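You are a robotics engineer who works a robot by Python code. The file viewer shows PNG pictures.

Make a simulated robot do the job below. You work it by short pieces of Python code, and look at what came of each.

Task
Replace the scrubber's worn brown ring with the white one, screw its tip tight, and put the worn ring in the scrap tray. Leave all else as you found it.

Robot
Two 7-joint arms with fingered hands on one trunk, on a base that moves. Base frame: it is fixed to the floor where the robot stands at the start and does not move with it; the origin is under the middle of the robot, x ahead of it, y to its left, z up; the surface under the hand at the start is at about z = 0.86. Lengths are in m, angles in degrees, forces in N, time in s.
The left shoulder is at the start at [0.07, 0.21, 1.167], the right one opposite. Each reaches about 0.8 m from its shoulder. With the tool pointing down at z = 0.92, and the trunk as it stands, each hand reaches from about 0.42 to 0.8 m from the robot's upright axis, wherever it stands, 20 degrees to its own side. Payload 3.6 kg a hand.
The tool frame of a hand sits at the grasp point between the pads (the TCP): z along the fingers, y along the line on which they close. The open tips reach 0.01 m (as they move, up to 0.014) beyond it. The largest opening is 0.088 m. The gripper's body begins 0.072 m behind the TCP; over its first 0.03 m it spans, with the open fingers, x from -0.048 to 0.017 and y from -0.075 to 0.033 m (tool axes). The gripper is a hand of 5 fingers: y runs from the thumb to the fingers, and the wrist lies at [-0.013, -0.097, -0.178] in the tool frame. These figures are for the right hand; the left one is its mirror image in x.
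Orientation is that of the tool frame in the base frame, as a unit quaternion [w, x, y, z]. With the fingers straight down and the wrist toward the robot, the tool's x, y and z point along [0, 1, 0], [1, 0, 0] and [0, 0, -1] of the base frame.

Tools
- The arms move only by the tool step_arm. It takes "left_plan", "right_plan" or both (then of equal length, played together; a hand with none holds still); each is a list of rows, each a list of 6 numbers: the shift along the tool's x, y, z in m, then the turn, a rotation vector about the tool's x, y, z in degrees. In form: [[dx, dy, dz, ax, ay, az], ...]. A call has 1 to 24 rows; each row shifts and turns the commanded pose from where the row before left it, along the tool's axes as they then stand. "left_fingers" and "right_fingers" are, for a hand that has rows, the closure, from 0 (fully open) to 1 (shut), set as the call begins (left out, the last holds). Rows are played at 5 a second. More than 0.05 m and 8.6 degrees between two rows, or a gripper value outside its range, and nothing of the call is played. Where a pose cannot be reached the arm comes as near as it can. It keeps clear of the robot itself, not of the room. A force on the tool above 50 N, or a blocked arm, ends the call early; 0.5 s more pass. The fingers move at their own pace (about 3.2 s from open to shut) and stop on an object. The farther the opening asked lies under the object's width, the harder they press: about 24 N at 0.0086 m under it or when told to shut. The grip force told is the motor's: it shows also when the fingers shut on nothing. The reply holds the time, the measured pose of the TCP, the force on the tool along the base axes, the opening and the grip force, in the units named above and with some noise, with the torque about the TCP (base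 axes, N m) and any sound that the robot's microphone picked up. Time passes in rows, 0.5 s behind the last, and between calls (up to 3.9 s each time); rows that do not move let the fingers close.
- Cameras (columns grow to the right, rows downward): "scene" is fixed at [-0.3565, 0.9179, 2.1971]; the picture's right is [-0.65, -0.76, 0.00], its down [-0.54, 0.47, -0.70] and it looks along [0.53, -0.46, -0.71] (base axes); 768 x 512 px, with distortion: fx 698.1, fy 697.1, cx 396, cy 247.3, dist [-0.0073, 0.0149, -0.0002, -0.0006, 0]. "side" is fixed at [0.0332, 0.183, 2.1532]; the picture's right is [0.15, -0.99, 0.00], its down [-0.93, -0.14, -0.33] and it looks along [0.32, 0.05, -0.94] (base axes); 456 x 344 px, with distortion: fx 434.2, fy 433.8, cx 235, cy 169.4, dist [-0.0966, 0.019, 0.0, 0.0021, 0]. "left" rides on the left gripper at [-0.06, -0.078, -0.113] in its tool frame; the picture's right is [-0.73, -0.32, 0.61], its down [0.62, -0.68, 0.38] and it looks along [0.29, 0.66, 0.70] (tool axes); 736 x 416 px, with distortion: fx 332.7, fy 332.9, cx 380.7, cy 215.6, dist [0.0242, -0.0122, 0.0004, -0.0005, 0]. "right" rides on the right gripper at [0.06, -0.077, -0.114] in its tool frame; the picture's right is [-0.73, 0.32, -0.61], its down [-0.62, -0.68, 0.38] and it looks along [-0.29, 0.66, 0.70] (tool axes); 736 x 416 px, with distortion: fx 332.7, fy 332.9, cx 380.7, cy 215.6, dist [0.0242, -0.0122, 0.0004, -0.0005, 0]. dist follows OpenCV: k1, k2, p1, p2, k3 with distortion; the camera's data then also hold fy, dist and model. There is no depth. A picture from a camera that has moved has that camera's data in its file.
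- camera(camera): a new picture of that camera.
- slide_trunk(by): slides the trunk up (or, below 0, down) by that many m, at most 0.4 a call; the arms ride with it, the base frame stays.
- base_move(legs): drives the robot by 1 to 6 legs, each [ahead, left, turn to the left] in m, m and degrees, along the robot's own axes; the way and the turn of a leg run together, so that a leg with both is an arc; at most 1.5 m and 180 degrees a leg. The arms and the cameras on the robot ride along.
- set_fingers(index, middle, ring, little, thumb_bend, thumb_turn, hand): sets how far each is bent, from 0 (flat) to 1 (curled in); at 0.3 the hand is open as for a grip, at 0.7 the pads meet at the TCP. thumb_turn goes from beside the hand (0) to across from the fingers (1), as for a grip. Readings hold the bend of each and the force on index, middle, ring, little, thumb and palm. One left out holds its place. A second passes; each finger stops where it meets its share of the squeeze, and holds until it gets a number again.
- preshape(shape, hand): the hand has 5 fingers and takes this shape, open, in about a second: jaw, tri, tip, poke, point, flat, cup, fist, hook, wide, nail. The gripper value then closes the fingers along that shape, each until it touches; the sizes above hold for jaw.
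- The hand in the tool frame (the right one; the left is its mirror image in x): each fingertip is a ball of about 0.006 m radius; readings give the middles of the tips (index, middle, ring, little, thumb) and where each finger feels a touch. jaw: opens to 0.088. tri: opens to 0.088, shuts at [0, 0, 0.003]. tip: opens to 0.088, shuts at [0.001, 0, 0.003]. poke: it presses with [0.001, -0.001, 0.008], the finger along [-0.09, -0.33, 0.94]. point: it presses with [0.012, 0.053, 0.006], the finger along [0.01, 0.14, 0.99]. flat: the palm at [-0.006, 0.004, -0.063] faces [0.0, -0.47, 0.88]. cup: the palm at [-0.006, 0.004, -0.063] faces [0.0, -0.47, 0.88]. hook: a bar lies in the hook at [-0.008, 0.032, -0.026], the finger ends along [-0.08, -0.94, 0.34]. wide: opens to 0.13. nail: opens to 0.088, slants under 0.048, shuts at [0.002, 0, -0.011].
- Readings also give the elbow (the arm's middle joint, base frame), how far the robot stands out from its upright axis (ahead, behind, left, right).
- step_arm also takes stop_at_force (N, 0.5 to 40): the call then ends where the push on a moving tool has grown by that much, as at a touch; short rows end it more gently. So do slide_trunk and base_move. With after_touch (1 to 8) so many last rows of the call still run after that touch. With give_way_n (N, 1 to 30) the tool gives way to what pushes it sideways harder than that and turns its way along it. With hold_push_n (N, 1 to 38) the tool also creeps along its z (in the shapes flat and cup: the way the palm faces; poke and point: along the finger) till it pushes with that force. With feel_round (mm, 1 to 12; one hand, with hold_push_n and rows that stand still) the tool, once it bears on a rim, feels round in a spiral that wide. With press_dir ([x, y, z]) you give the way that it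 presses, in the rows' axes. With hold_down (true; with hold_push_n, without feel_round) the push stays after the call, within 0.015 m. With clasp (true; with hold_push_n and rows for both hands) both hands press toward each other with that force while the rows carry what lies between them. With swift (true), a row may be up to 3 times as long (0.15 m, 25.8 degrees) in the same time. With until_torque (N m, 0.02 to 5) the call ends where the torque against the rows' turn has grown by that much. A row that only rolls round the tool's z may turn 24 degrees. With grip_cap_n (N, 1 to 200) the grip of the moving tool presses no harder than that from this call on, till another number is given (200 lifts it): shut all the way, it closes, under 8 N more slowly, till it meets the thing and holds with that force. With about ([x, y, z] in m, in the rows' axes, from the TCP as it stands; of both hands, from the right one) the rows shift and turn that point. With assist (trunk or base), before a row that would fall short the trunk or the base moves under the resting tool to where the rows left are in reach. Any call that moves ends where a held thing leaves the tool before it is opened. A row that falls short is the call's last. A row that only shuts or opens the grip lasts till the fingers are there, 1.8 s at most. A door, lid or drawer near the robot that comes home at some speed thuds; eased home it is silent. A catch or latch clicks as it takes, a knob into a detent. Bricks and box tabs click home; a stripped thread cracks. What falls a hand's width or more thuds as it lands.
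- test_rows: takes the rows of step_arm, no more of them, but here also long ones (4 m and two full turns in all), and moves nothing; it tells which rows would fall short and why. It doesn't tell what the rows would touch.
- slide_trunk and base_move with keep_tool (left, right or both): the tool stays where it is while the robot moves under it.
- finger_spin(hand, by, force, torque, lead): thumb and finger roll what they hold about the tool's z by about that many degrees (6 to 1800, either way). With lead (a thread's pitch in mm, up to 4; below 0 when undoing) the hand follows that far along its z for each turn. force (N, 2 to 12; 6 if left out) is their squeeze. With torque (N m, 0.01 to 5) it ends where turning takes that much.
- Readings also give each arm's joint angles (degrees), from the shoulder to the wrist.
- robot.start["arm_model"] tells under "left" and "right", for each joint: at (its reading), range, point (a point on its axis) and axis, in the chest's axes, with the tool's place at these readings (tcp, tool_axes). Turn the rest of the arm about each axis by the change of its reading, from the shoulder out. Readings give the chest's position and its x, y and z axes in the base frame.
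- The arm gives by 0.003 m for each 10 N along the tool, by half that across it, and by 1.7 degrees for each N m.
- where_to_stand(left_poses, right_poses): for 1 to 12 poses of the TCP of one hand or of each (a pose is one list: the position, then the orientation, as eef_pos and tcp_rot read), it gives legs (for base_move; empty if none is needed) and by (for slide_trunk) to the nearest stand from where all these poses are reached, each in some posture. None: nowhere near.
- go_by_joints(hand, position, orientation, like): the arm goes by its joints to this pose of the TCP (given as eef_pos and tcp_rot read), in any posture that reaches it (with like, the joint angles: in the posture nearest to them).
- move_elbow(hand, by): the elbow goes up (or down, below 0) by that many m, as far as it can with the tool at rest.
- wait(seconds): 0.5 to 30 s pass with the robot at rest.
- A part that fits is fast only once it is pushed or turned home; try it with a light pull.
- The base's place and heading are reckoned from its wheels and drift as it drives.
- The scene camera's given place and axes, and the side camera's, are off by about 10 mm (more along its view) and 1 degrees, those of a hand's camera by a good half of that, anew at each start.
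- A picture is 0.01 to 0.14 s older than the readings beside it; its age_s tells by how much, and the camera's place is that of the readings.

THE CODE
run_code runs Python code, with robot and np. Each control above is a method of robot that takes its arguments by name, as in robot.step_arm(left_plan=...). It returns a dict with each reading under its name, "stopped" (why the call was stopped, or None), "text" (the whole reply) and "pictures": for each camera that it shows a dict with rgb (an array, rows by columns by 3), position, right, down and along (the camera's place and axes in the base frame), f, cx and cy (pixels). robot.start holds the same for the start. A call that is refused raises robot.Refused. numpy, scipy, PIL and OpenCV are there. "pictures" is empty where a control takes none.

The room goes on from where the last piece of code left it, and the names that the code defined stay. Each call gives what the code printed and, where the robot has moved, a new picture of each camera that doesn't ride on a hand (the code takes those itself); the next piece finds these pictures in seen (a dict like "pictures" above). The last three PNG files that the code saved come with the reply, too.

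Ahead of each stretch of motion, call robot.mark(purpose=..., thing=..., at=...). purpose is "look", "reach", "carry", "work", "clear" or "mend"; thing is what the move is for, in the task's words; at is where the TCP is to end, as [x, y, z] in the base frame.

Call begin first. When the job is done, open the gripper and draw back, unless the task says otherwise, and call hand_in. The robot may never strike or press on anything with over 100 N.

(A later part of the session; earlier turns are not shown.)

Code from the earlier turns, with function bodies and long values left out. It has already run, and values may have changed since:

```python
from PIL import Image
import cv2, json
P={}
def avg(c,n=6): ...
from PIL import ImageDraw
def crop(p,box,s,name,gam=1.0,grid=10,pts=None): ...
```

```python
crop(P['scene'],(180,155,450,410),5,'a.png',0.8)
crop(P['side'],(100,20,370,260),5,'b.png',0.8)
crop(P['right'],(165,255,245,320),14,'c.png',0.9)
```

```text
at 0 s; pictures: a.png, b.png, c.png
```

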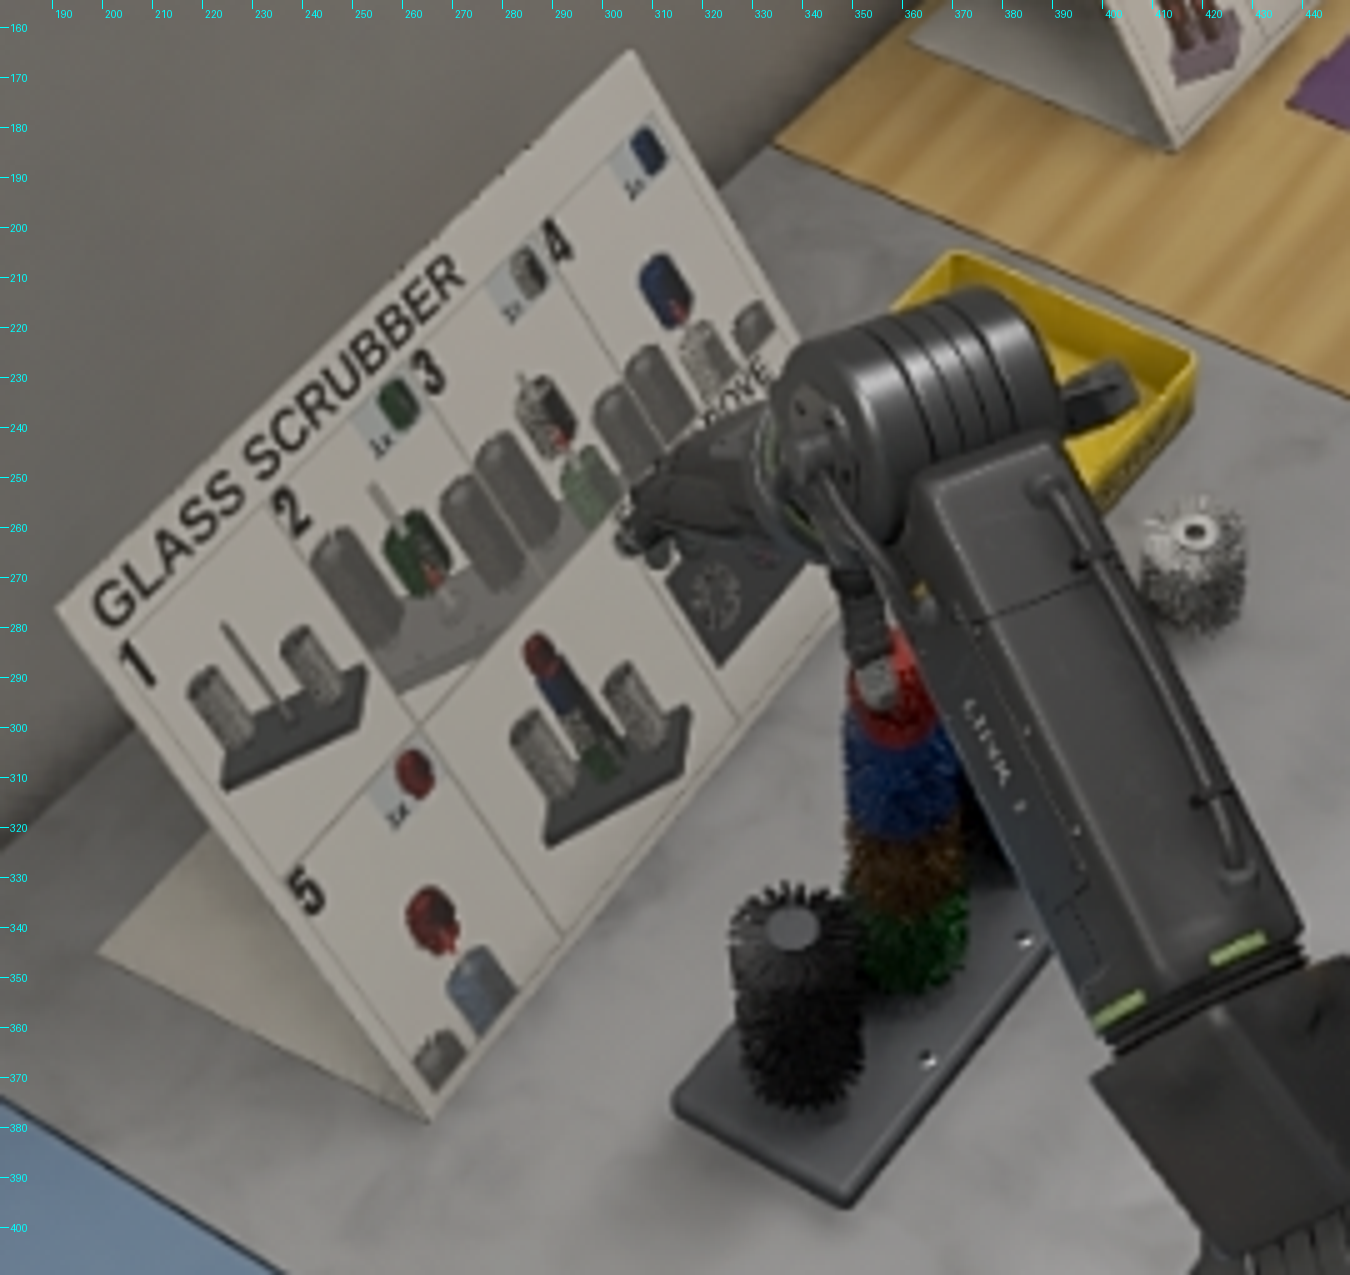

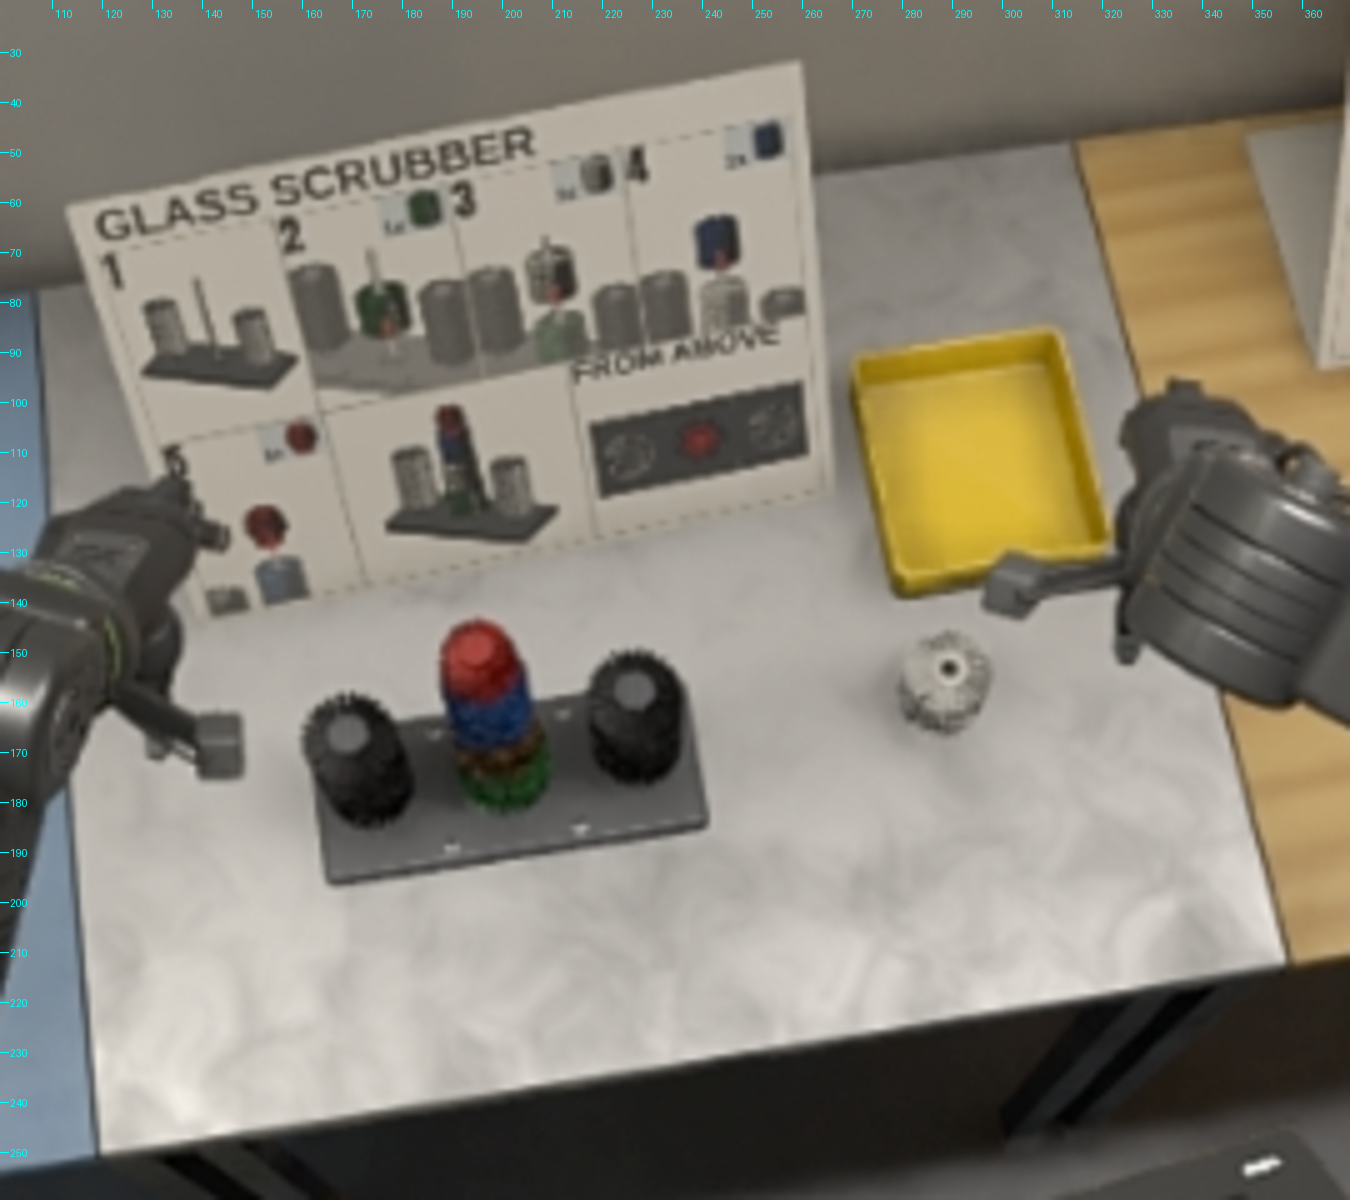

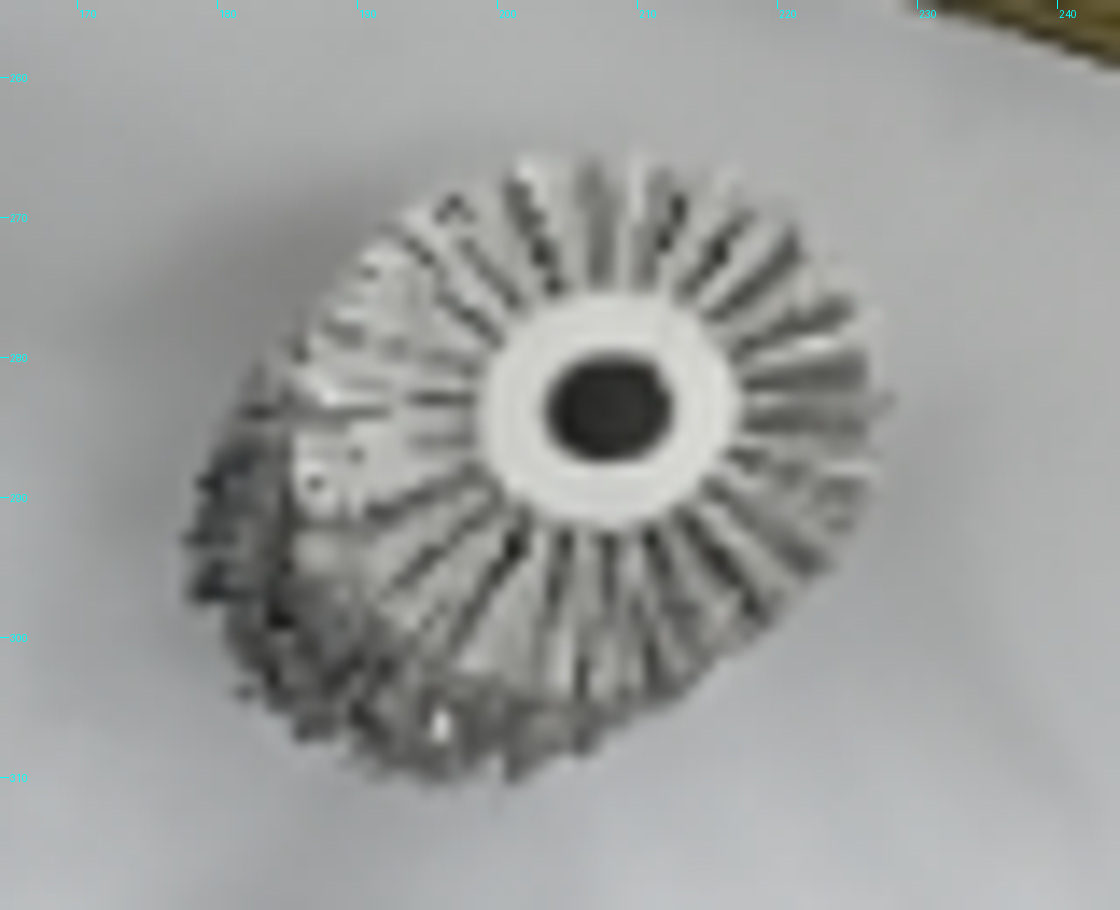

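```python
from scipy.spatial.transform import Rotation as Rot, Slerp
from scipy.optimize import least_squares
np.set_printoptions(precision=4,suppress=True,linewidth=160)
V={'scene':('scene',P['scene']),'side':('side',P['side']),'L0':('left',P['left']),'R0':('right',P['right'])}
OBS=[]
def ob(view,box,s,d,sig=0.5):
    for k,(X,Y) in d.items(): OBS.append((view,k,np.array([box[0]+X/s-.5,box[1]+Y/s-.5]),sig))
ob('L0',(500,125),5,dict(tip=(340,298),Lp=(196,816),Rp=(711,181),sFL=(582,888),sFR=(802,623),sBL=(292,706)))
ob('side',(150,130),9,dict(tip=(407,178),Lp=(177,331),Rp=(692,252),sFL=(364,533),sFR=(595,499),sBL=(333,329),white=(1258,212)))
ob('scene',(300,240),7,dict(Lp=(270,704),sFL=(458,887),sFR=(594,719),white=(833,149)))
ob('R0',(165,255),14,dict(white=(609,408)))
ob('R0',(0,0),5,dict(sTR=(1450,122),aTL=(553,519),aBL=(499,700),aTR=(1100,745),aBR=(1033,893),dot=(813,722),ar4=(1060,398),ar3=(620,172),bi=(1297,226)))
ob('R0',(0,140),4,dict(tc=(1358,53)))
ob('L0',(330,0),3,dict(aTL=(523,396),aBL=(602,460),aTR=(680,168),aBR=(754,238),dot=(639,316),ar4=(497,121),ar3=(380,296),gi=(189,319),ri=(286,642)))
ob('scene',(180,155),5,dict(sTR=(632,48),sTL=(54,607),aBL=(719,667),ar4=(680,315),ar3=(561,438),gi=(398,403),bi=(648,150),ri=(415,773),tc=(773,146)))
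ob('side',(100,20),5,dict(sTR=(801,61),sTL=(66,207),aTL=(590,424),aBL=(600,498),aTR=(803,381),aBR=(809,453),dot=(700,440),ar4=(720,262),ar3=(555,295),gi=(425,208),bi=(767,140),ri=(301,436),tc=(1074,142)))
CAM=['scene','side','left','right']
E={c:np.zeros(6) for c in CAM}
def pose(p,e):
    R=np.array([p['right'],p['down'],p['along']]).T
    U,_,Vt=np.linalg.svd(R); R=U@Vt
    return np.array(p['position'])+R@e[:3], R@Rot.from_rotvec(e[3:]).as_matrix()
def Kof(p): return np.array([[p['f'],0,p['cx']],[0,p['fy'],p['cy']],[0,0,1]])
def proj(v,X,EE=None):
    c,p=V[v]; t,R=pose(p,(EE or E)[c]); Xc=(np.atleast_2d(X)-t)@R
    x=Xc[:,0]/Xc[:,2];y=Xc[:,1]/Xc[:,2];k1,k2,p1,p2,k3=p['dist'];r2=x*x+y*y;f=1+k1*r2+k2*r2*r2
    return np.c_[p['f']*(x*f+2*p1*x*y+p2*(r2+2*x*x))+p['cx'],p['fy']*(y*f+p1*(r2+2*y*y)+2*p2*x*y)+p['cy']]
def ray(v,uv):
    c,p=V[v]; t,R=pose(p,E[c]); n=cv2.undistortPoints(np.array([[uv]],float),Kof(p),np.array(p['dist']))[0,0]
    d=R@np.array([n[0],n[1],1]); return t,d/np.linalg.norm(d)
def onz(v,uv,z):
    t,d=ray(v,uv); return t+d*(z-t[2])/d[2]
def px(box,s,X,Y): return np.array([box[0]+X/s-.5,box[1]+Y/s-.5])
def tri(l):
    A=np.zeros((3,3));b=np.zeros(3)
    for v,uv in l:
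        t,d=ray(v,uv);M=np.eye(3)-np.outer(d,d);A+=M;b+=M@t
    return np.linalg.solve(A,b)
EXTRA=[]
def BA(show=True):
    global E,PT,COV
    names=sorted({k for _,k,_,_ in OBS if sum(o[1]==k for o in OBS)>1})
    x0=np.r_[np.concatenate([E[c] for c in CAM]),np.concatenate([tri([(o[0],o[2]) for o in OBS if o[1]==k]) for k in names])]
    def un(x): return {c:x[6*i:6*i+6] for i,c in enumerate(CAM)},{k:x[24+3*i:27+3*i] for i,k in enumerate(names)}
    byv={v:[o for o in OBS if o[0]==v and o[1] in names] for v in V}
    def res(x):
        EE,X=un(x); r=[]
        for v,os_ in byv.items():
            if os_: r.append(((proj(v,np.array([X[o[1]] for o in os_]),EE)-np.array([o[2] for o in os_]))/np.array([o[3] for o in os_])[:,None]).ravel())
        for c in CAM:
            k=1 if c in('scene','side') else .55
            r.append(EE[c]/(k*np.array([.006,.006,.012,.011,.011,.011])))
        for f in EXTRA: r.append(np.atleast_1d(f(EE,X)))
        return np.concatenate(r)
    s=least_squares(res,x0,x_scale=0.01,loss='soft_l1',f_scale=2); E,PT=un(s.x)
    COV=np.linalg.inv(s.jac.T@s.jac); sd=np.sqrt(np.diag(COV))
    if show:
        print('cost',s.cost,len(s.fun))
        for i,c in enumerate(CAM): print(c,E[c][:3],np.degrees(E[c][3:]),sd[6*i:6*i+3])
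        for i,k in enumerate(names): print(k,PT[k],sd[24+3*i:27+3*i],[(o[0],round(float(np.linalg.norm(proj(o[0],PT[k])[0]-o[2])),1)) for o in OBS if o[1]==k])
EXTRA.append(lambda EE,X:np.array([X['Lp'][2]-X['Rp'][2],X['sFL'][2]-X['sFR'][2],X['sFL'][2]-X['sBL'][2],X['sTL'][2]-X['sTR'][2]])/0.0005)
BA()
```

```text
cost 9.183518256516042 146
scene [0.001  0.0017 0.0006] [ 0.0449 -0.0133 -1.1659] [0.0052 0.0049 0.0095]
side [0.0037 0.0048 0.0001] [-0.338   0.0469  0.2362] [0.005  0.005  0.0066]
left [-0.0001 -0.0001  0.006 ] [-0.3679  0.0025  0.119 ] [0.0027 0.0027 0.0048]
right [ 0.0006 -0.0016 -0.0046] [-0.1291  0.1865  0.2983] [0.0028 0.0029 0.005 ]
Lp [0.3991 0.4221 0.9953] [0.0044 0.0032 0.0065] [('L0', 0.1), ('side', 0.3), ('scene', 0.1)]
Rp [0.4488 0.2658 0.9953] [0.0047 0.003  0.0065] [('L0', 0.1), ('side', 0.3)]
aBL [0.6105 0.3144 0.8981] [0.0059 0.0033 0.0075] [('R0', 0.1), ('L0', 0.3), ('scene', 0.3), ('side', 0.1)]
aBR [0.6605 0.1867 0.8983] [0.0063 0.0035 0.0077] [('R0', 0.0), ('L0', 0.1), ('side', 0.3)]
aTL [0.6371 0.3247 0.9469] [0.006  0.0033 0.0071] [('R0', 0.1), ('L0', 0.1), ('side', 0.4)]
aTR [0.6869 0.1969 0.9466] [0.0064 0.0034 0.0072] [('R0', 0.2), ('L0', 0.1), ('side', 0.3)]
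ar3 [0.6785 0.3479 1.0258] [0.0062 0.0033 0.0064] [('R0', 0.2), ('L0', 0.1), ('scene', 0.2), ('side', 0.1)]
ar4 [0.7154 0.2542 1.0252] [0.0064 0.0033 0.0064] [('R0', 0.1), ('L0', 0.4), ('scene', 0.5), ('side', 0.1)]
bi [0.7622 0.2343 1.0878] [0.0069 0.0033 0.0061] [('R0', 0.1), ('scene', 0.0), ('side', 0.2)]
dot [0.6479 0.256  0.924 ] [0.0061 0.0033 0.0073] [('R0', 0.0), ('L0', 0.1), ('side', 0.1)]
gi [0.6894 0.4221 1.0871] [0.0063 0.0034 0.006 ] [('L0', 0.1), ('scene', 0.1), ('side', 0.0)]
ri [0.5912 0.492  0.9719] [0.0058 0.0037 0.0069] [('L0', 0.2), ('scene', 0.1), ('side', 0.4)]
sBL [0.4484 0.3934 0.8773] [0.005  0.0034 0.0077] [('L0', 0.2), ('side', 0.6)]
sFL [0.3758 0.3701 0.8773] [0.0046 0.0033 0.0077] [('L0', 0.1), ('side', 0.2), ('scene', 0.1)]
sFR [0.4002 0.2937 0.8773] [0.0047 0.0032 0.0077] [('L0', 0.1), ('side', 0.4), ('scene', 0.1)]
sTL [0.6394 0.6123 1.1263] [0.0059 0.0042 0.0058] [('scene', 0.1), ('side', 0.2)]
sTR [0.7908 0.2205 1.1264] [0.007  0.0033 0.0058] [('R0', 0.1), ('scene', 0.1), ('side', 0.1)]
tc [0.9489 0.0351 0.8608] [0.0102 0.005  0.0099] [('R0', 0.3), ('scene', 0.1), ('side', 0.4)]
tip [0.4256 0.3443 1.0898] [0.0049 0.0029 0.007 ] [('L0', 0.1), ('side', 0.2)]
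white [0.5208 0.0837 0.9147] [0.0054 0.0036 0.008 ] [('side', 0.2), ('scene', 0.0), ('R0', 0.1)]
at 0 s; pictures: none, as the robot has not moved
```

```python
EXTRA.append(lambda EE,X:(X['tip'][:2]-(X['Lp'][:2]+X['Rp'][:2])/2)/0.0005)
EXTRA.append(lambda EE,X:(X['tip'][:2]-(X['sBL'][:2]+X['sFR'][:2])/2)/0.0005)
BA(False)
for k in ['tip','Lp','Rp','sFL','white','tc']: print(k,PT[k])
def circ(c,z,r,n=40):
    a=np.linspace(0,2*np.pi,n,endpoint=False); return np.c_[c[0]+r*np.cos(a),c[1]+r*np.sin(a),np.full(n,z)]
S=PT['tip'].copy(); W=PT['white'].copy()
zt=S[2]
M=np.vstack([circ(S,zt,.0105),circ(S,zt-.036,.022)]+[circ(S,zt-.04-.054*i,.028) for i in range(4)]+[circ(W,W[2],.028),circ(W,W[2],.006),circ(W,W[2],.0125),circ(W,W[2]-.054,.028),circ(PT['Lp'],PT['Lp'][2],.028)])
crop(P['left'],(500,125,730,370),5,'a.png',0.6,pts=proj('L0',M))
crop(P['scene'],(300,240,450,410),7,'b.png',0.6,pts=proj('scene',M))
crop(P['right'],(165,255,245,320),14,'c.png',0.9,pts=proj('R0',M))
for X,Y in [(980,78),(1254,208),(1185,500),(853,388)]: print(onz('R0',px((0,140),4,X,Y),.895))
for X,Y in [(852,357),(1058,328),(897,575)]: print(onz('side',px((100,20),5,X,Y),.895))
for X,Y in [(98,1155),(1288,965)]: print('edge',onz('side',px((100,20),5,X,Y),.86))
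for X,Y in [(140,600),(826,495),(785,235)]: print('plate',onz('side',px((150,130),9,X,Y),.87))
print('sign',onz('side',px((100,20),5,833,495),.86),onz('scene',px((180,155),5,428,1125),.86))
```

```text
tip [0.4245 0.3451 1.0921]
Lp [0.3996 0.4233 0.9947]
Rp [0.4492 0.2667 0.9947]
sFL [0.376  0.3716 0.8771]
white [0.5211 0.0847 0.914 ]
tc [0.9491 0.036  0.8607]
[0.7387 0.1687 0.895 ]
[0.7794 0.0384 0.895 ]
[ 0.6305 -0.0094  0.895 ]
[0.5886 0.1216 0.895 ]
[0.7366 0.1691 0.895 ]
[0.7782 0.0373 0.895 ]
[0.5864 0.1228 0.895 ]
edge [0.1601 0.5503 0.86  ]
edge [ 0.3792 -0.1452  0.86  ]
plate [0.3434 0.4436 0.87  ]
plate [0.4142 0.2177 0.87  ]
plate [0.5064 0.2452 0.87  ]
sign [0.6527 0.1691 0.86  ] [0.5006 0.5603 0.86  ]
at 0 s; pictures: a.png, b.png, c.png
```

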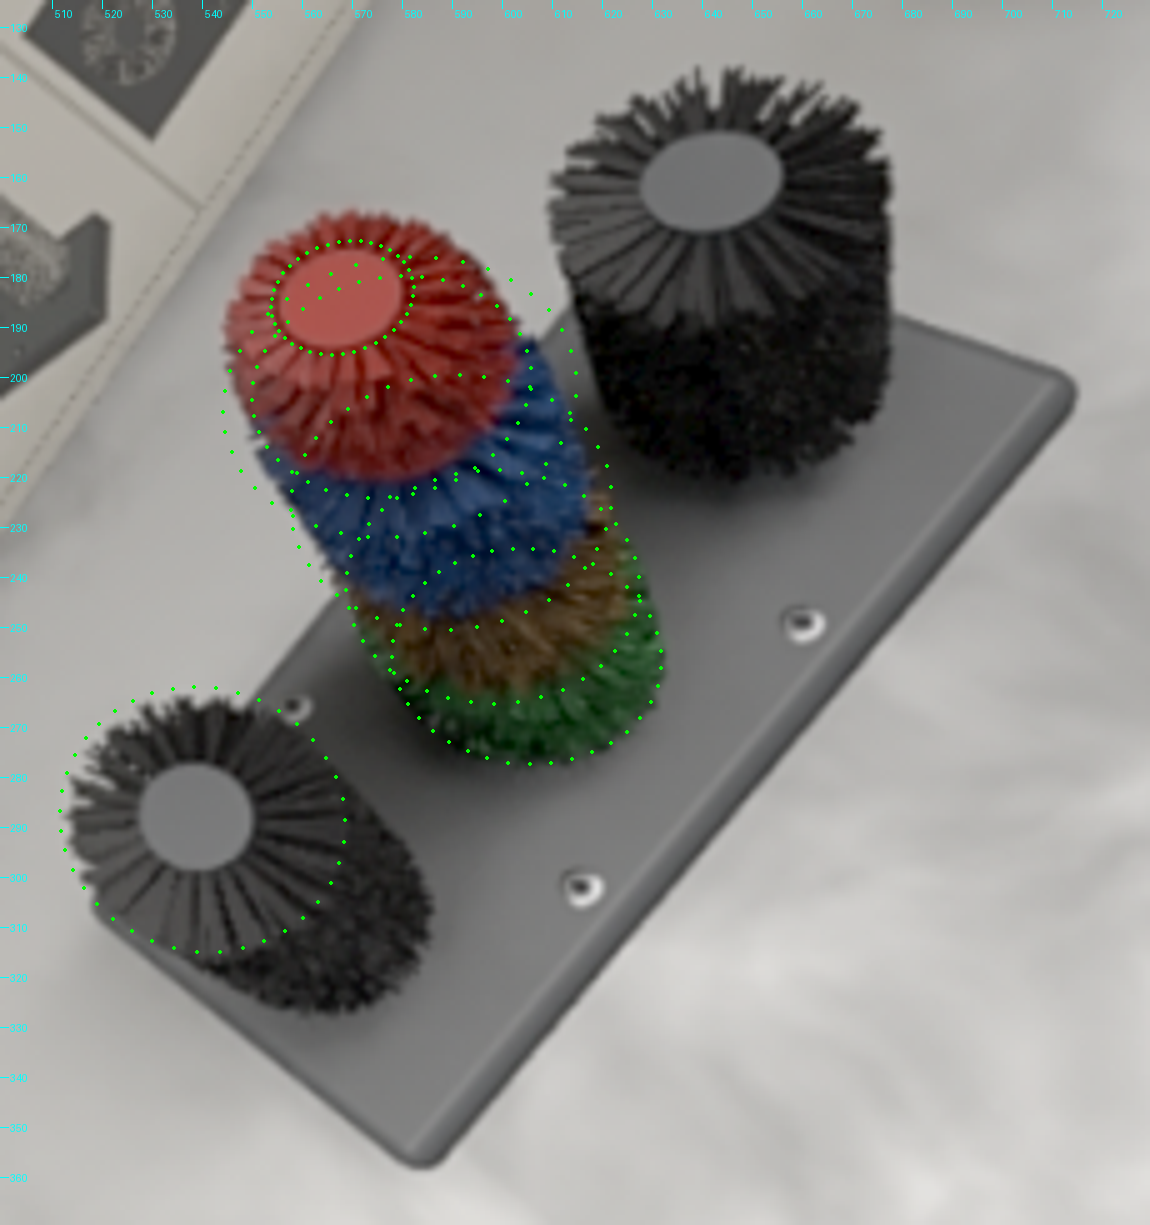

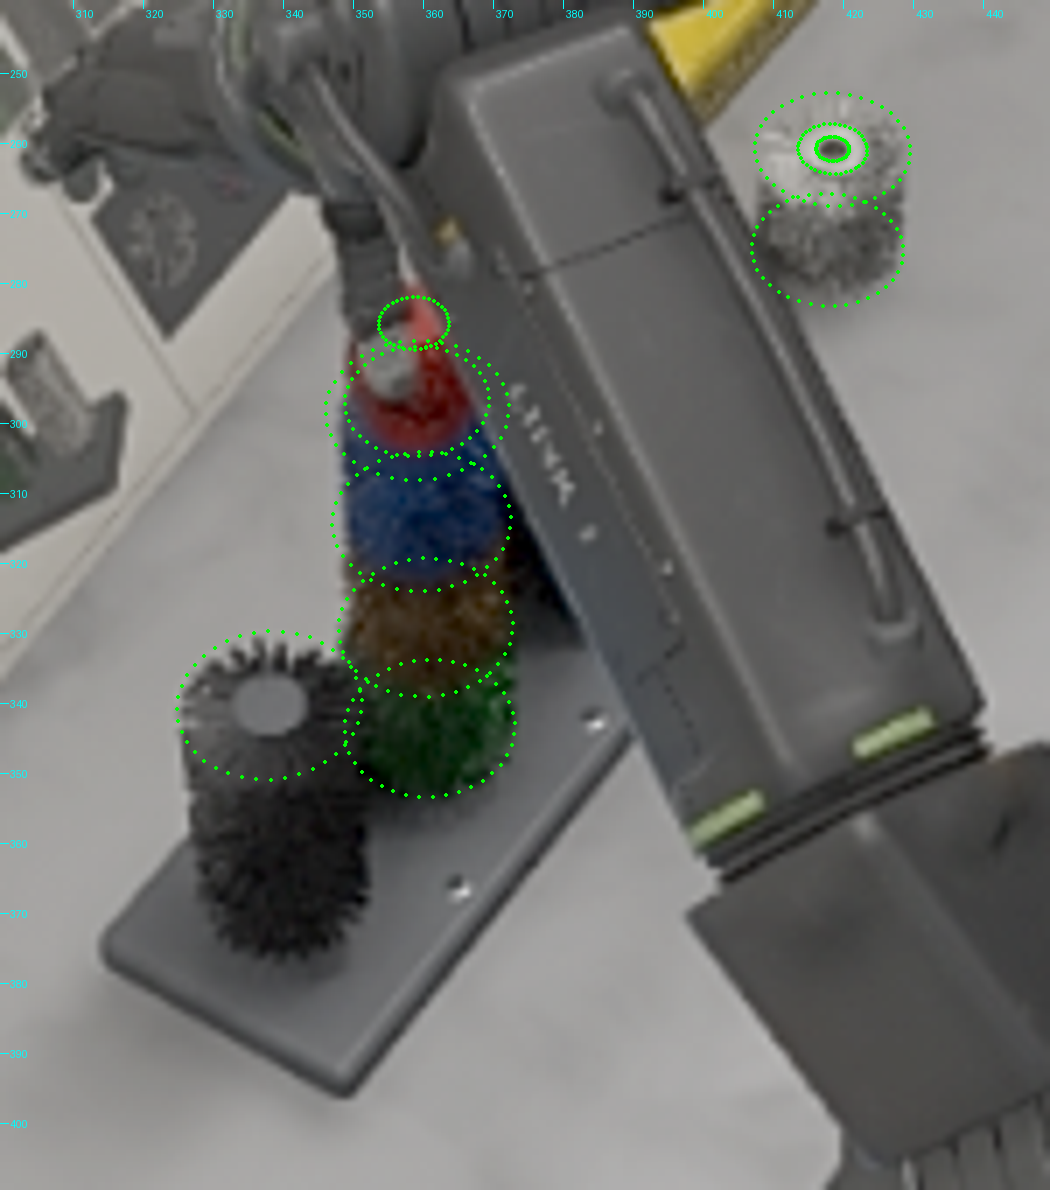

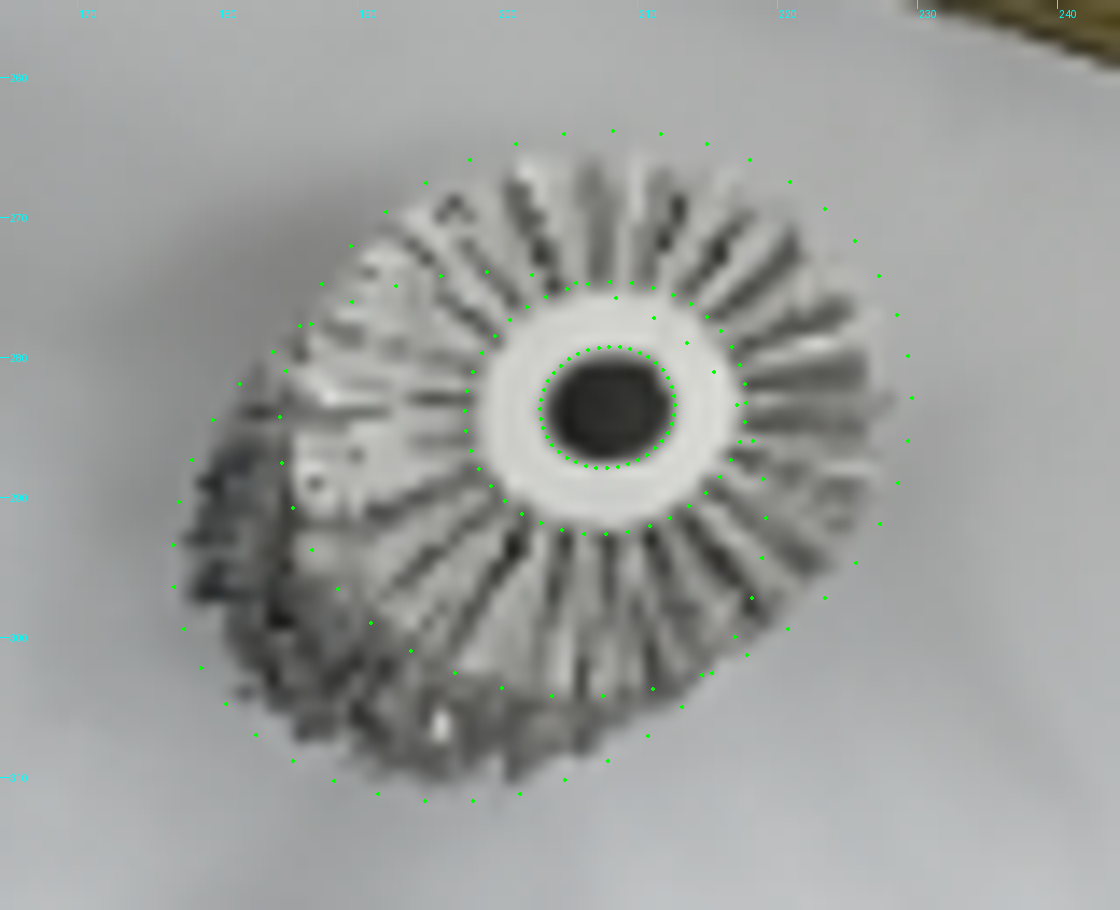

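```python
AM=robot.start['arm_model']
def fk(h,q):
    m=AM[h]; R=np.eye(3); t=np.zeros(3); pts=[]
    for i in range(7):
        a=np.array(m['axis'][i]); p=np.array(m['point'][i]); pts.append(R@p+t)
        Ri=Rot.from_rotvec(a/np.linalg.norm(a)*np.radians(q[i]-m['at'][i])).as_matrix()
        t=R@(p-Ri@p)+t; R=R@Ri
    return R@np.array(m['tcp'])+t, R@np.array(m['tool_axes']).T, np.array(pts)
R0=np.array([[0,1,0],[1,0,0],[0,0,-1.]])
def ori(yaw,roll=0,pitch=0):
    return Rot.from_euler('z',yaw,degrees=True).as_matrix()@R0@Rot.from_euler('y',roll,degrees=True).as_matrix()@Rot.from_euler('x',pitch,degrees=True).as_matrix()
def ik(h,p,R,cz,q0=None,w=0.002):
    m=AM[h]; lo,hi=np.array(m['range']).T; mid=(lo+hi)/2; c=np.array([.002,.003,cz-.003])
    q0=np.clip(np.array(m['at'] if q0 is None else q0),lo+.5,hi-.5)
    def f(q):
        a,b,_=fk(h,q); return np.r_[a+c-p,0.2*Rot.from_matrix(b@R.T).as_rotvec(),w*((q-mid)/(hi-lo)*2)**3]
    s=least_squares(f,q0,bounds=(lo,hi),x_scale=30,max_nfev=60); return s.x,np.linalg.norm(s.fun[:6]),fk(h,s.x)[2][3]+c
for cz in [1.1675,1.30,1.39]:
    print('cz',cz)
    for rng in (range(0,121,30),range(-30,-211,-30)):
        q=None
        for yaw in rng:
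            q,e,el=ik('left',np.array([S[0],S[1],1.068]),ori(yaw),cz,q); print(yaw,q.round(),round(e,4),el.round(2))
print(ori(0,30)[:,2],ori(0,30).T@[0,0,1])
```

```text
cz 1.1675
0 [ 12. 114.  -8. 130.  86. -50.  45.] 0.0 [0.07 0.49 1.29]
30 [ -2. 125.   4. 133.  78. -60.  87.] 0.0 [0.1  0.46 1.34]
60 [-14. 138.  12. 129.  87. -71. 117.] 0.0 [0.15 0.41 1.38]
90 [-22. 147.  16. 119. 104. -79. 137.] 0.0001 [0.19 0.37 1.4 ]
120 [-24. 147.  13. 113. 117. -81. 154.] 0.0284 [0.2  0.37 1.39]
-30 [ 18. 106. -12. 121. 110. -50.  -5.] 0.0 [0.07 0.51 1.25]
-60 [ -3. 105.   7. 109. 131. -62. -47.] 0.0 [0.1  0.51 1.24]
-90 [-24. 114.  20.  97. 149. -75. -84.] 0.0 [0.15 0.49 1.28]
-120 [ -28.  134.    7.   92.  164.  -81. -122.] 0.013 [0.2  0.43 1.34]
-150 [ -28.  147.    1.   95.  164.  -81. -151.] 0.0354 [0.22 0.38 1.38]
-180 [ -27.  147.    6.  101.  148.  -81. -169.] 0.0491 [0.22 0.38 1.38]
-210 [ -27.  147.   14.  112.  127.  -81. -172.] 0.0608 [0.22 0.37 1.38]
cz 1.3
0 [ -5. 102. -13. 131.  53. -45.  60.] 0.0 [0.1  0.51 1.35]
30 [-29. 119.   6. 134.  47. -58. 109.] 0.0 [0.17 0.48 1.42]
60 [-39. 134.  14. 130.  64. -68. 138.] 0.0 [0.23 0.43 1.45]
90 [-45. 143.  18. 120.  87. -73. 154.] 0.0001 [0.27 0.39 1.46]
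120 [-49. 147.  20. 108. 108. -78. 166.] 0.0001 [0.29 0.37 1.45]
-30 [ 18.  96. -33. 122.  88. -38.  -1.] 0.0 [0.09 0.52 1.32]
-60 [ 45.  88. -54. 110. 112. -55. -48.] 0.0 [0.11 0.52 1.28]
-90 [ 84.  79. -93.  98. 125. -72. -80.] 0.0 [0.15 0.51 1.29]
-120 [ 114.   65. -132.   89.  137.  -81. -111.] 0.0001 [0.21 0.48 1.34]
-150 [ 122.   54. -147.   91.  137.  -81. -135.] 0.0208 [0.25 0.45 1.38]
-180 [ 122.   49. -147.   97.  125.  -81. -152.] 0.0409 [0.26 0.43 1.39]
-210 [ 122.   46. -147.  104.  111.  -81. -170.] 0.048 [0.27 0.42 1.4 ]
cz 1.39
0 [ 25.  86. -53. 125.  37. -46.  60.] 0.0 [0.11 0.52 1.35]
30 [ 59.  79. -88. 128.  29. -71.  95.] 0.0 [0.15 0.51 1.35]
60 [ 106.   61. -139.  124.   45.  -81.  135.] 0.0001 [0.24 0.47 1.41]
90 [ 111.   46. -147.  115.   71.  -81.  160.] 0.0001 [0.29 0.42 1.45]
120 [ 110.   41. -147.  102.   94.  -81.  172.] 0.004 [0.31 0.4  1.45]
-30 [ 19.  87. -45. 116.  75. -31.   1.] 0.0 [0.1  0.52 1.36]
-60 [ 25.  81. -45. 104. 107. -47. -54.] 0.0 [0.12 0.51 1.33]
-90 [ 62.  75. -82.  92. 121. -64. -87.] 0.0 [0.17 0.5  1.34]
-120 [  86.   65. -110.   83.  128.  -77. -114.] 0.0 [0.22 0.48 1.37]
-150 [ 102.   51. -138.   80.  135.  -81. -142.] 0.0001 [0.28 0.44 1.41]
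-180 [ 107.   42. -147.   84.  128.  -81. -161.] 0.005 [0.3  0.41 1.43]
-210 [ 109.   40. -147.   94.  111.  -81. -172.] 0.0086 [0.31 0.4  1.44]
[ 0.     0.5   -0.866] [ 0.5    0.    -0.866]
at 0 s; pictures: none, as the robot has not moved
```

```python
for cz in [1.1675,1.30,1.39]:
  for yaw,roll in [(20,30),(45,30),(45,45)]:
    print('cz',cz,yaw,roll); q=None
    for nm,p in [('above',[S[0],S[1],1.13]),('brown',[S[0],S[1],.975]),('white',[W[0],W[1],.9]),('tray',[.68,.08,.905]),('park',[.42,.12,.9])]:
        q,e,el=ik('right',np.array(p),ori(yaw,roll),cz,q); print('  ',nm,q.round(),round(e,4),el.round(2))
```

```text
cz 1.1675 20 30
   above [112. -21. -91.  66.  82. -53.  88.] 0.0 [ 0.33 -0.07  1.27]
   brown [ 84. -21. -92.  70.  51. -54.  93.] 0.0 [ 0.35 -0.07  1.13]
   white [ 68.  24. -84.  96.  53. -46.  68.] 0.0 [ 0.34 -0.31  1.06]
   tray [ 73.   1. -72.  36.  86. -44.  14.] 0.0 [ 0.37 -0.18  1.08]
   park [ 70.  22. -92. 114.  36. -55.  94.] 0.0 [ 0.35 -0.3   1.07]
cz 1.1675 45 30
   above [104. -22. -85.  54. 103. -51.  42.] 0.0001 [ 0.34 -0.07  1.24]
   brown [ 81. -20. -88.  59.  80. -44.  45.] 0.0 [ 0.34 -0.08  1.13]
   white [ 69.  20. -80.  81.  90. -46.  16.] 0.0 [ 0.35 -0.29  1.06]
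   tray [ 78.  -9. -77.  11. 117. -56. -30.] 0.0281 [ 0.36 -0.14  1.11]
   park [ 68.  23. -86. 103.  68. -44.  46.] 0.0 [ 0.34 -0.3   1.06]
cz 1.1675 45 45
   above [ 96. -17. -81.  58. 105. -45.  42.] 0.0 [ 0.35 -0.09  1.2 ]
   brown [ 75. -17. -84.  58.  91. -38.  36.] 0.0 [ 0.35 -0.09  1.09]
   white [ 61.  19. -71.  73. 104. -50.   4.] 0.0 [ 0.34 -0.28  1.03]
   tray [ 74.  -7. -60.  11. 112. -61. -29.] 0.0451 [ 0.36 -0.15  1.1 ]
   park [ 58.  24. -76.  98.  84. -42.  30.] 0.0 [ 0.32 -0.31  1.01]
cz 1.3 20 30
   above [ 88. -21. -92.  71.  56. -54.  94.] 0.0 [ 0.35 -0.07  1.29]
   brown [ 58. -22. -88.  59.  30. -48.  83.] 0.0 [ 0.3  -0.07  1.15]
   white [ 46.  18. -73.  80.  44. -38.  52.] 0.0 [ 0.29 -0.28  1.1 ]
   tray [ 63. -11. -62.  11.  92. -32. -14.] 0.0203 [ 0.34 -0.13  1.17]
   park [ 39.  19. -77.  99.  22. -48.  72.] 0.0 [ 0.26 -0.28  1.07]
cz 1.3 45 30
   above [ 85. -20. -88.  60.  83. -45.  46.] 0.0 [ 0.35 -0.08  1.27]
   brown [ 64. -23. -90.  48.  72. -35.  34.] 0.003 [ 0.31 -0.06  1.18]
   white [ 52.  13. -73.  63.  86. -43.  -4.] 0.0 [ 0.32 -0.25  1.12]
   tray [ 64.  -9. -56.  11.  96. -45. -38.] 0.0562 [ 0.35 -0.14  1.18]
   park [ 46.  18. -78.  88.  61. -40.  26.] 0.0 [ 0.29 -0.28  1.09]
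cz 1.3 45 45
   above [ 78. -17. -84.  60.  92. -39.  38.] 0.0 [ 0.35 -0.09  1.24]
   brown [ 59. -23. -84.  39.  96. -33.  10.] 0.0001 [ 0.3  -0.06  1.16]
   white [ 49.   8. -64.  49. 104. -51. -20.] 0.0 [ 0.31 -0.23  1.1 ]
   tray [ 62.  -7. -52.  11. 103. -50. -38.] 0.0758 [ 0.35 -0.15  1.17]
   park [ 40.  17. -70.  79.  86. -40.   5.] 0.0 [ 0.27 -0.27  1.07]
cz 1.39 20 30
   above [ 70. -21. -90.  67.  39. -53.  89.] 0.0 [ 0.33 -0.07  1.29]
   brown [ 48. -23. -90.  48.  21. -35.  83.] 0.0135 [ 0.27 -0.06  1.2 ]
   white [ 40.  10. -71.  61.  49. -26.  35.] 0.0 [ 0.27 -0.24  1.16]
   tray [ 54. -11. -54.  11.  87. -23. -20.] 0.0558 [ 0.32 -0.13  1.23]
   park [ 28.  13. -71.  81.  19. -35.  60.] 0.0 [ 0.22 -0.25  1.12]
cz 1.39 45 30
   above [ 71. -21. -87.  55.  72. -42.  40.] 0.0 [ 0.33 -0.07  1.3 ]
   brown [ 52. -23. -90.  40.  69. -26.  25.] 0.0229 [ 0.28 -0.06  1.22]
   white [ 45.   1. -64.  36.  93. -42. -31.] 0.0 [ 0.3  -0.19  1.18]
   tray [ 56.  -9. -54.  11.  95. -36. -45.] 0.0874 [ 0.33 -0.14  1.23]
   park [ 36.  11. -73.  70.  67. -34.   5.] 0.0 [ 0.26 -0.24  1.14]
cz 1.39 45 45
   above [ 66. -19. -83.  52.  89. -36.  27.] 0.0 [ 0.33 -0.08  1.27]
   brown [ 51. -23. -90.  33. 108. -23.  -5.] 0.0253 [ 0.28 -0.06  1.22]
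   white [ 49.  -7. -63.  11. 119. -52. -50.] 0.0126 [ 0.31 -0.14  1.2 ]
   tray [ 56.  -7. -58.  11. 111. -40. -45.] 0.1075 [ 0.33 -0.15  1.23]
   park [ 33.   8. -64.  57.  94. -40. -20.] 0.0 [ 0.25 -0.22  1.14]
at 0 s; pictures: none, as the robot has not moved
```

```python
def Rz(a): return Rot.from_euler('z',a,degrees=True).as_matrix()
for hd in [18]:
 for cz in [1.1675,1.27]:
    print('hd',hd,'cz',cz)
    for rng in (range(0,121,30),range(-30,-151,-30)):
        q=None
        for yaw in rng:
            q,e,el=ik('left',Rz(-hd)@np.array([S[0],S[1],1.068]),ori(yaw),cz,q); print(yaw+hd,q.round(),round(e,4),el.round(2))
    for yaw,roll in [(18,30),(35,30)]:
        print(yaw,roll); q=None
        for nm,p in [('above',[S[0],S[1],1.13]),('brown',[S[0],S[1],.975]),('white',[W[0],W[1],.9]),('tray',[.68,.08,.905]),('park',[.42,.12,.9])]:
            q,e,el=ik('right',Rz(-hd)@np.array(p),ori(yaw-hd,roll),cz,q); print('  ',nm,q.round(),round(e,4),el.round(2))
crop(P['scene'],(380,230,768,512),3,'a.png',0.5,grid=20)
crop(P['side'],(0,190,456,344),3,'b.png',0.5,grid=20)
for uv in [(465,490),(478,465),(535,430),(560,430),(600,452)]: print(uv,onz('scene',uv,.25),onz('scene',uv,.15))
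```

```text
hd 18 cz 1.1675
18 [-38. 134.  43. 119.  80. -53.  72.] 0.0 [0.23 0.42 1.33]
48 [-39. 144.  43. 117.  83. -68. 103.] 0.0 [0.25 0.37 1.35]
78 [-44. 147.  47. 112.  90. -81. 125.] 0.0207 [0.27 0.36 1.35]
108 [-42. 147.  43. 108. 102. -81. 145.] 0.0592 [0.27 0.36 1.35]
138 [-43. 147.  40. 104. 116. -81. 167.] 0.084 [0.27 0.36 1.35]
-12 [-39. 128.  41. 114. 100. -40.  24.] 0.0 [0.22 0.44 1.31]
-42 [-47. 127.  47. 103. 131. -46. -31.] 0.0 [0.23 0.44 1.29]
-72 [-55. 132.  52.  89. 148. -64. -69.] 0.0 [0.26 0.42 1.28]
-102 [ -53.  146.   40.   76.  164.  -81. -105.] 0.0024 [0.3  0.37 1.31]
-132 [ -50.  147.   39.   84.  158.  -81. -126.] 0.0452 [0.29 0.36 1.32]
18 30
   above [116.   1. -99.  87.  76. -57. 107.] 0.0 [ 0.35 -0.19  1.3 ]
   brown [ 91.   2. -99.  91.  47. -59. 115.] 0.0 [ 0.38 -0.19  1.17]
   white [ 62.  50. -78. 114.  42. -49.  84.] 0.0 [ 0.27 -0.43  1.07]
   tray [ 67.  37. -71.  72.  72. -42.  43.] 0.0 [ 0.32 -0.37  1.07]
   park [ 67.  44. -91. 130.  27. -62. 107.] 0.0 [ 0.29 -0.4   1.07]
35 30
   above [109.   5. -92.  84.  83. -52.  81.] 0.0 [ 0.36 -0.21  1.26]
   brown [ 85.   6. -91.  87.  56. -50.  86.] 0.0 [ 0.38 -0.21  1.14]
   white [ 61.  50. -75. 106.  66. -42.  50.] 0.0 [ 0.27 -0.42  1.07]
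   tray [ 68.  32. -67.  58.  95. -49.   6.] 0.0 [ 0.33 -0.35  1.07]
   park [ 62.  47. -82. 124.  43. -49.  78.] 0.0 [ 0.27 -0.41  1.06]
hd 18 cz 1.27
18 [ 103.   56. -110.  121.   55.  -65.   75.] 0.0 [0.26 0.45 1.3 ]
48 [ 122.   39. -133.  119.   64.  -71.  114.] 0.0 [0.3  0.39 1.38]
78 [ 128.   20. -143.  110.   87.  -72.  137.] 0.0 [0.32 0.3  1.43]
108 [ 126.   12. -147.   96.  109.  -78.  150.] 0.0 [0.33 0.26 1.43]
138 [ 124.   13. -147.   90.  123.  -81.  167.] 0.0225 [0.34 0.26 1.42]
-12 [ 87.  63. -90. 116.  70. -54.  29.] 0.0 [0.24 0.47 1.26]
-42 [ 84.  61. -86. 105.  99. -54. -20.] 0.0 [0.24 0.47 1.25]
-72 [ 91.  54. -95.  91. 123. -65. -62.] 0.0 [0.27 0.44 1.27]
-102 [ 100.   43. -111.   77.  139.  -79.  -96.] 0.0001 [0.31 0.4  1.3 ]
-132 [ 117.   24. -147.   73.  161.  -81. -135.] 0.0141 [0.34 0.32 1.38]
18 30
   above [ 101.    2. -100.   91.   57.  -58.  114.] 0.0 [ 0.37 -0.19  1.32]
   brown [ 68.   2. -91.  84.  28. -60. 106.] 0.0 [ 0.36 -0.19  1.15]
   white [ 39.  43. -65. 103.  32. -43.  73.] 0.0 [ 0.23 -0.4   1.09]
   tray [ 53.  28. -60.  59.  68. -36.  29.] 0.0 [ 0.3  -0.33  1.11]
   park [ 33.  39. -69. 118.  13. -56.  89.] 0.0 [ 0.22 -0.38  1.06]
35 30
   above [ 94.   6. -93.  88.  64. -50.  87.] 0.0 [ 0.38 -0.21  1.29]
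   brown [ 66.   4. -86.  81.  41. -48.  80.] 0.0 [ 0.35 -0.2   1.14]
   white [ 43.  43. -66.  95.  61. -37.  38.] 0.0 [ 0.25 -0.4   1.1 ]
   tray [ 57.  21. -54.  41.  91. -47. -12.] 0.0 [ 0.33 -0.3   1.12]
   park [ 38.  42. -70. 113.  34. -43.  65.] 0.0 [ 0.23 -0.39  1.08]
(465, 490) [0.1989 0.1554 0.25  ] [0.2275 0.1162 0.15  ]
(478, 465) [0.2305 0.0709 0.25  ] [0.2608 0.0274 0.15  ]
(535, 430) [ 0.2004 -0.1488  0.25  ] [ 0.2291 -0.2037  0.15  ]
(560, 430) [ 0.1505 -0.2091  0.25  ] [ 0.1766 -0.267   0.15  ]
(600, 452) [ 0.0229 -0.2457  0.25  ] [ 0.0425 -0.3055  0.15  ]
at 0 s; pictures: a.png, b.png
```

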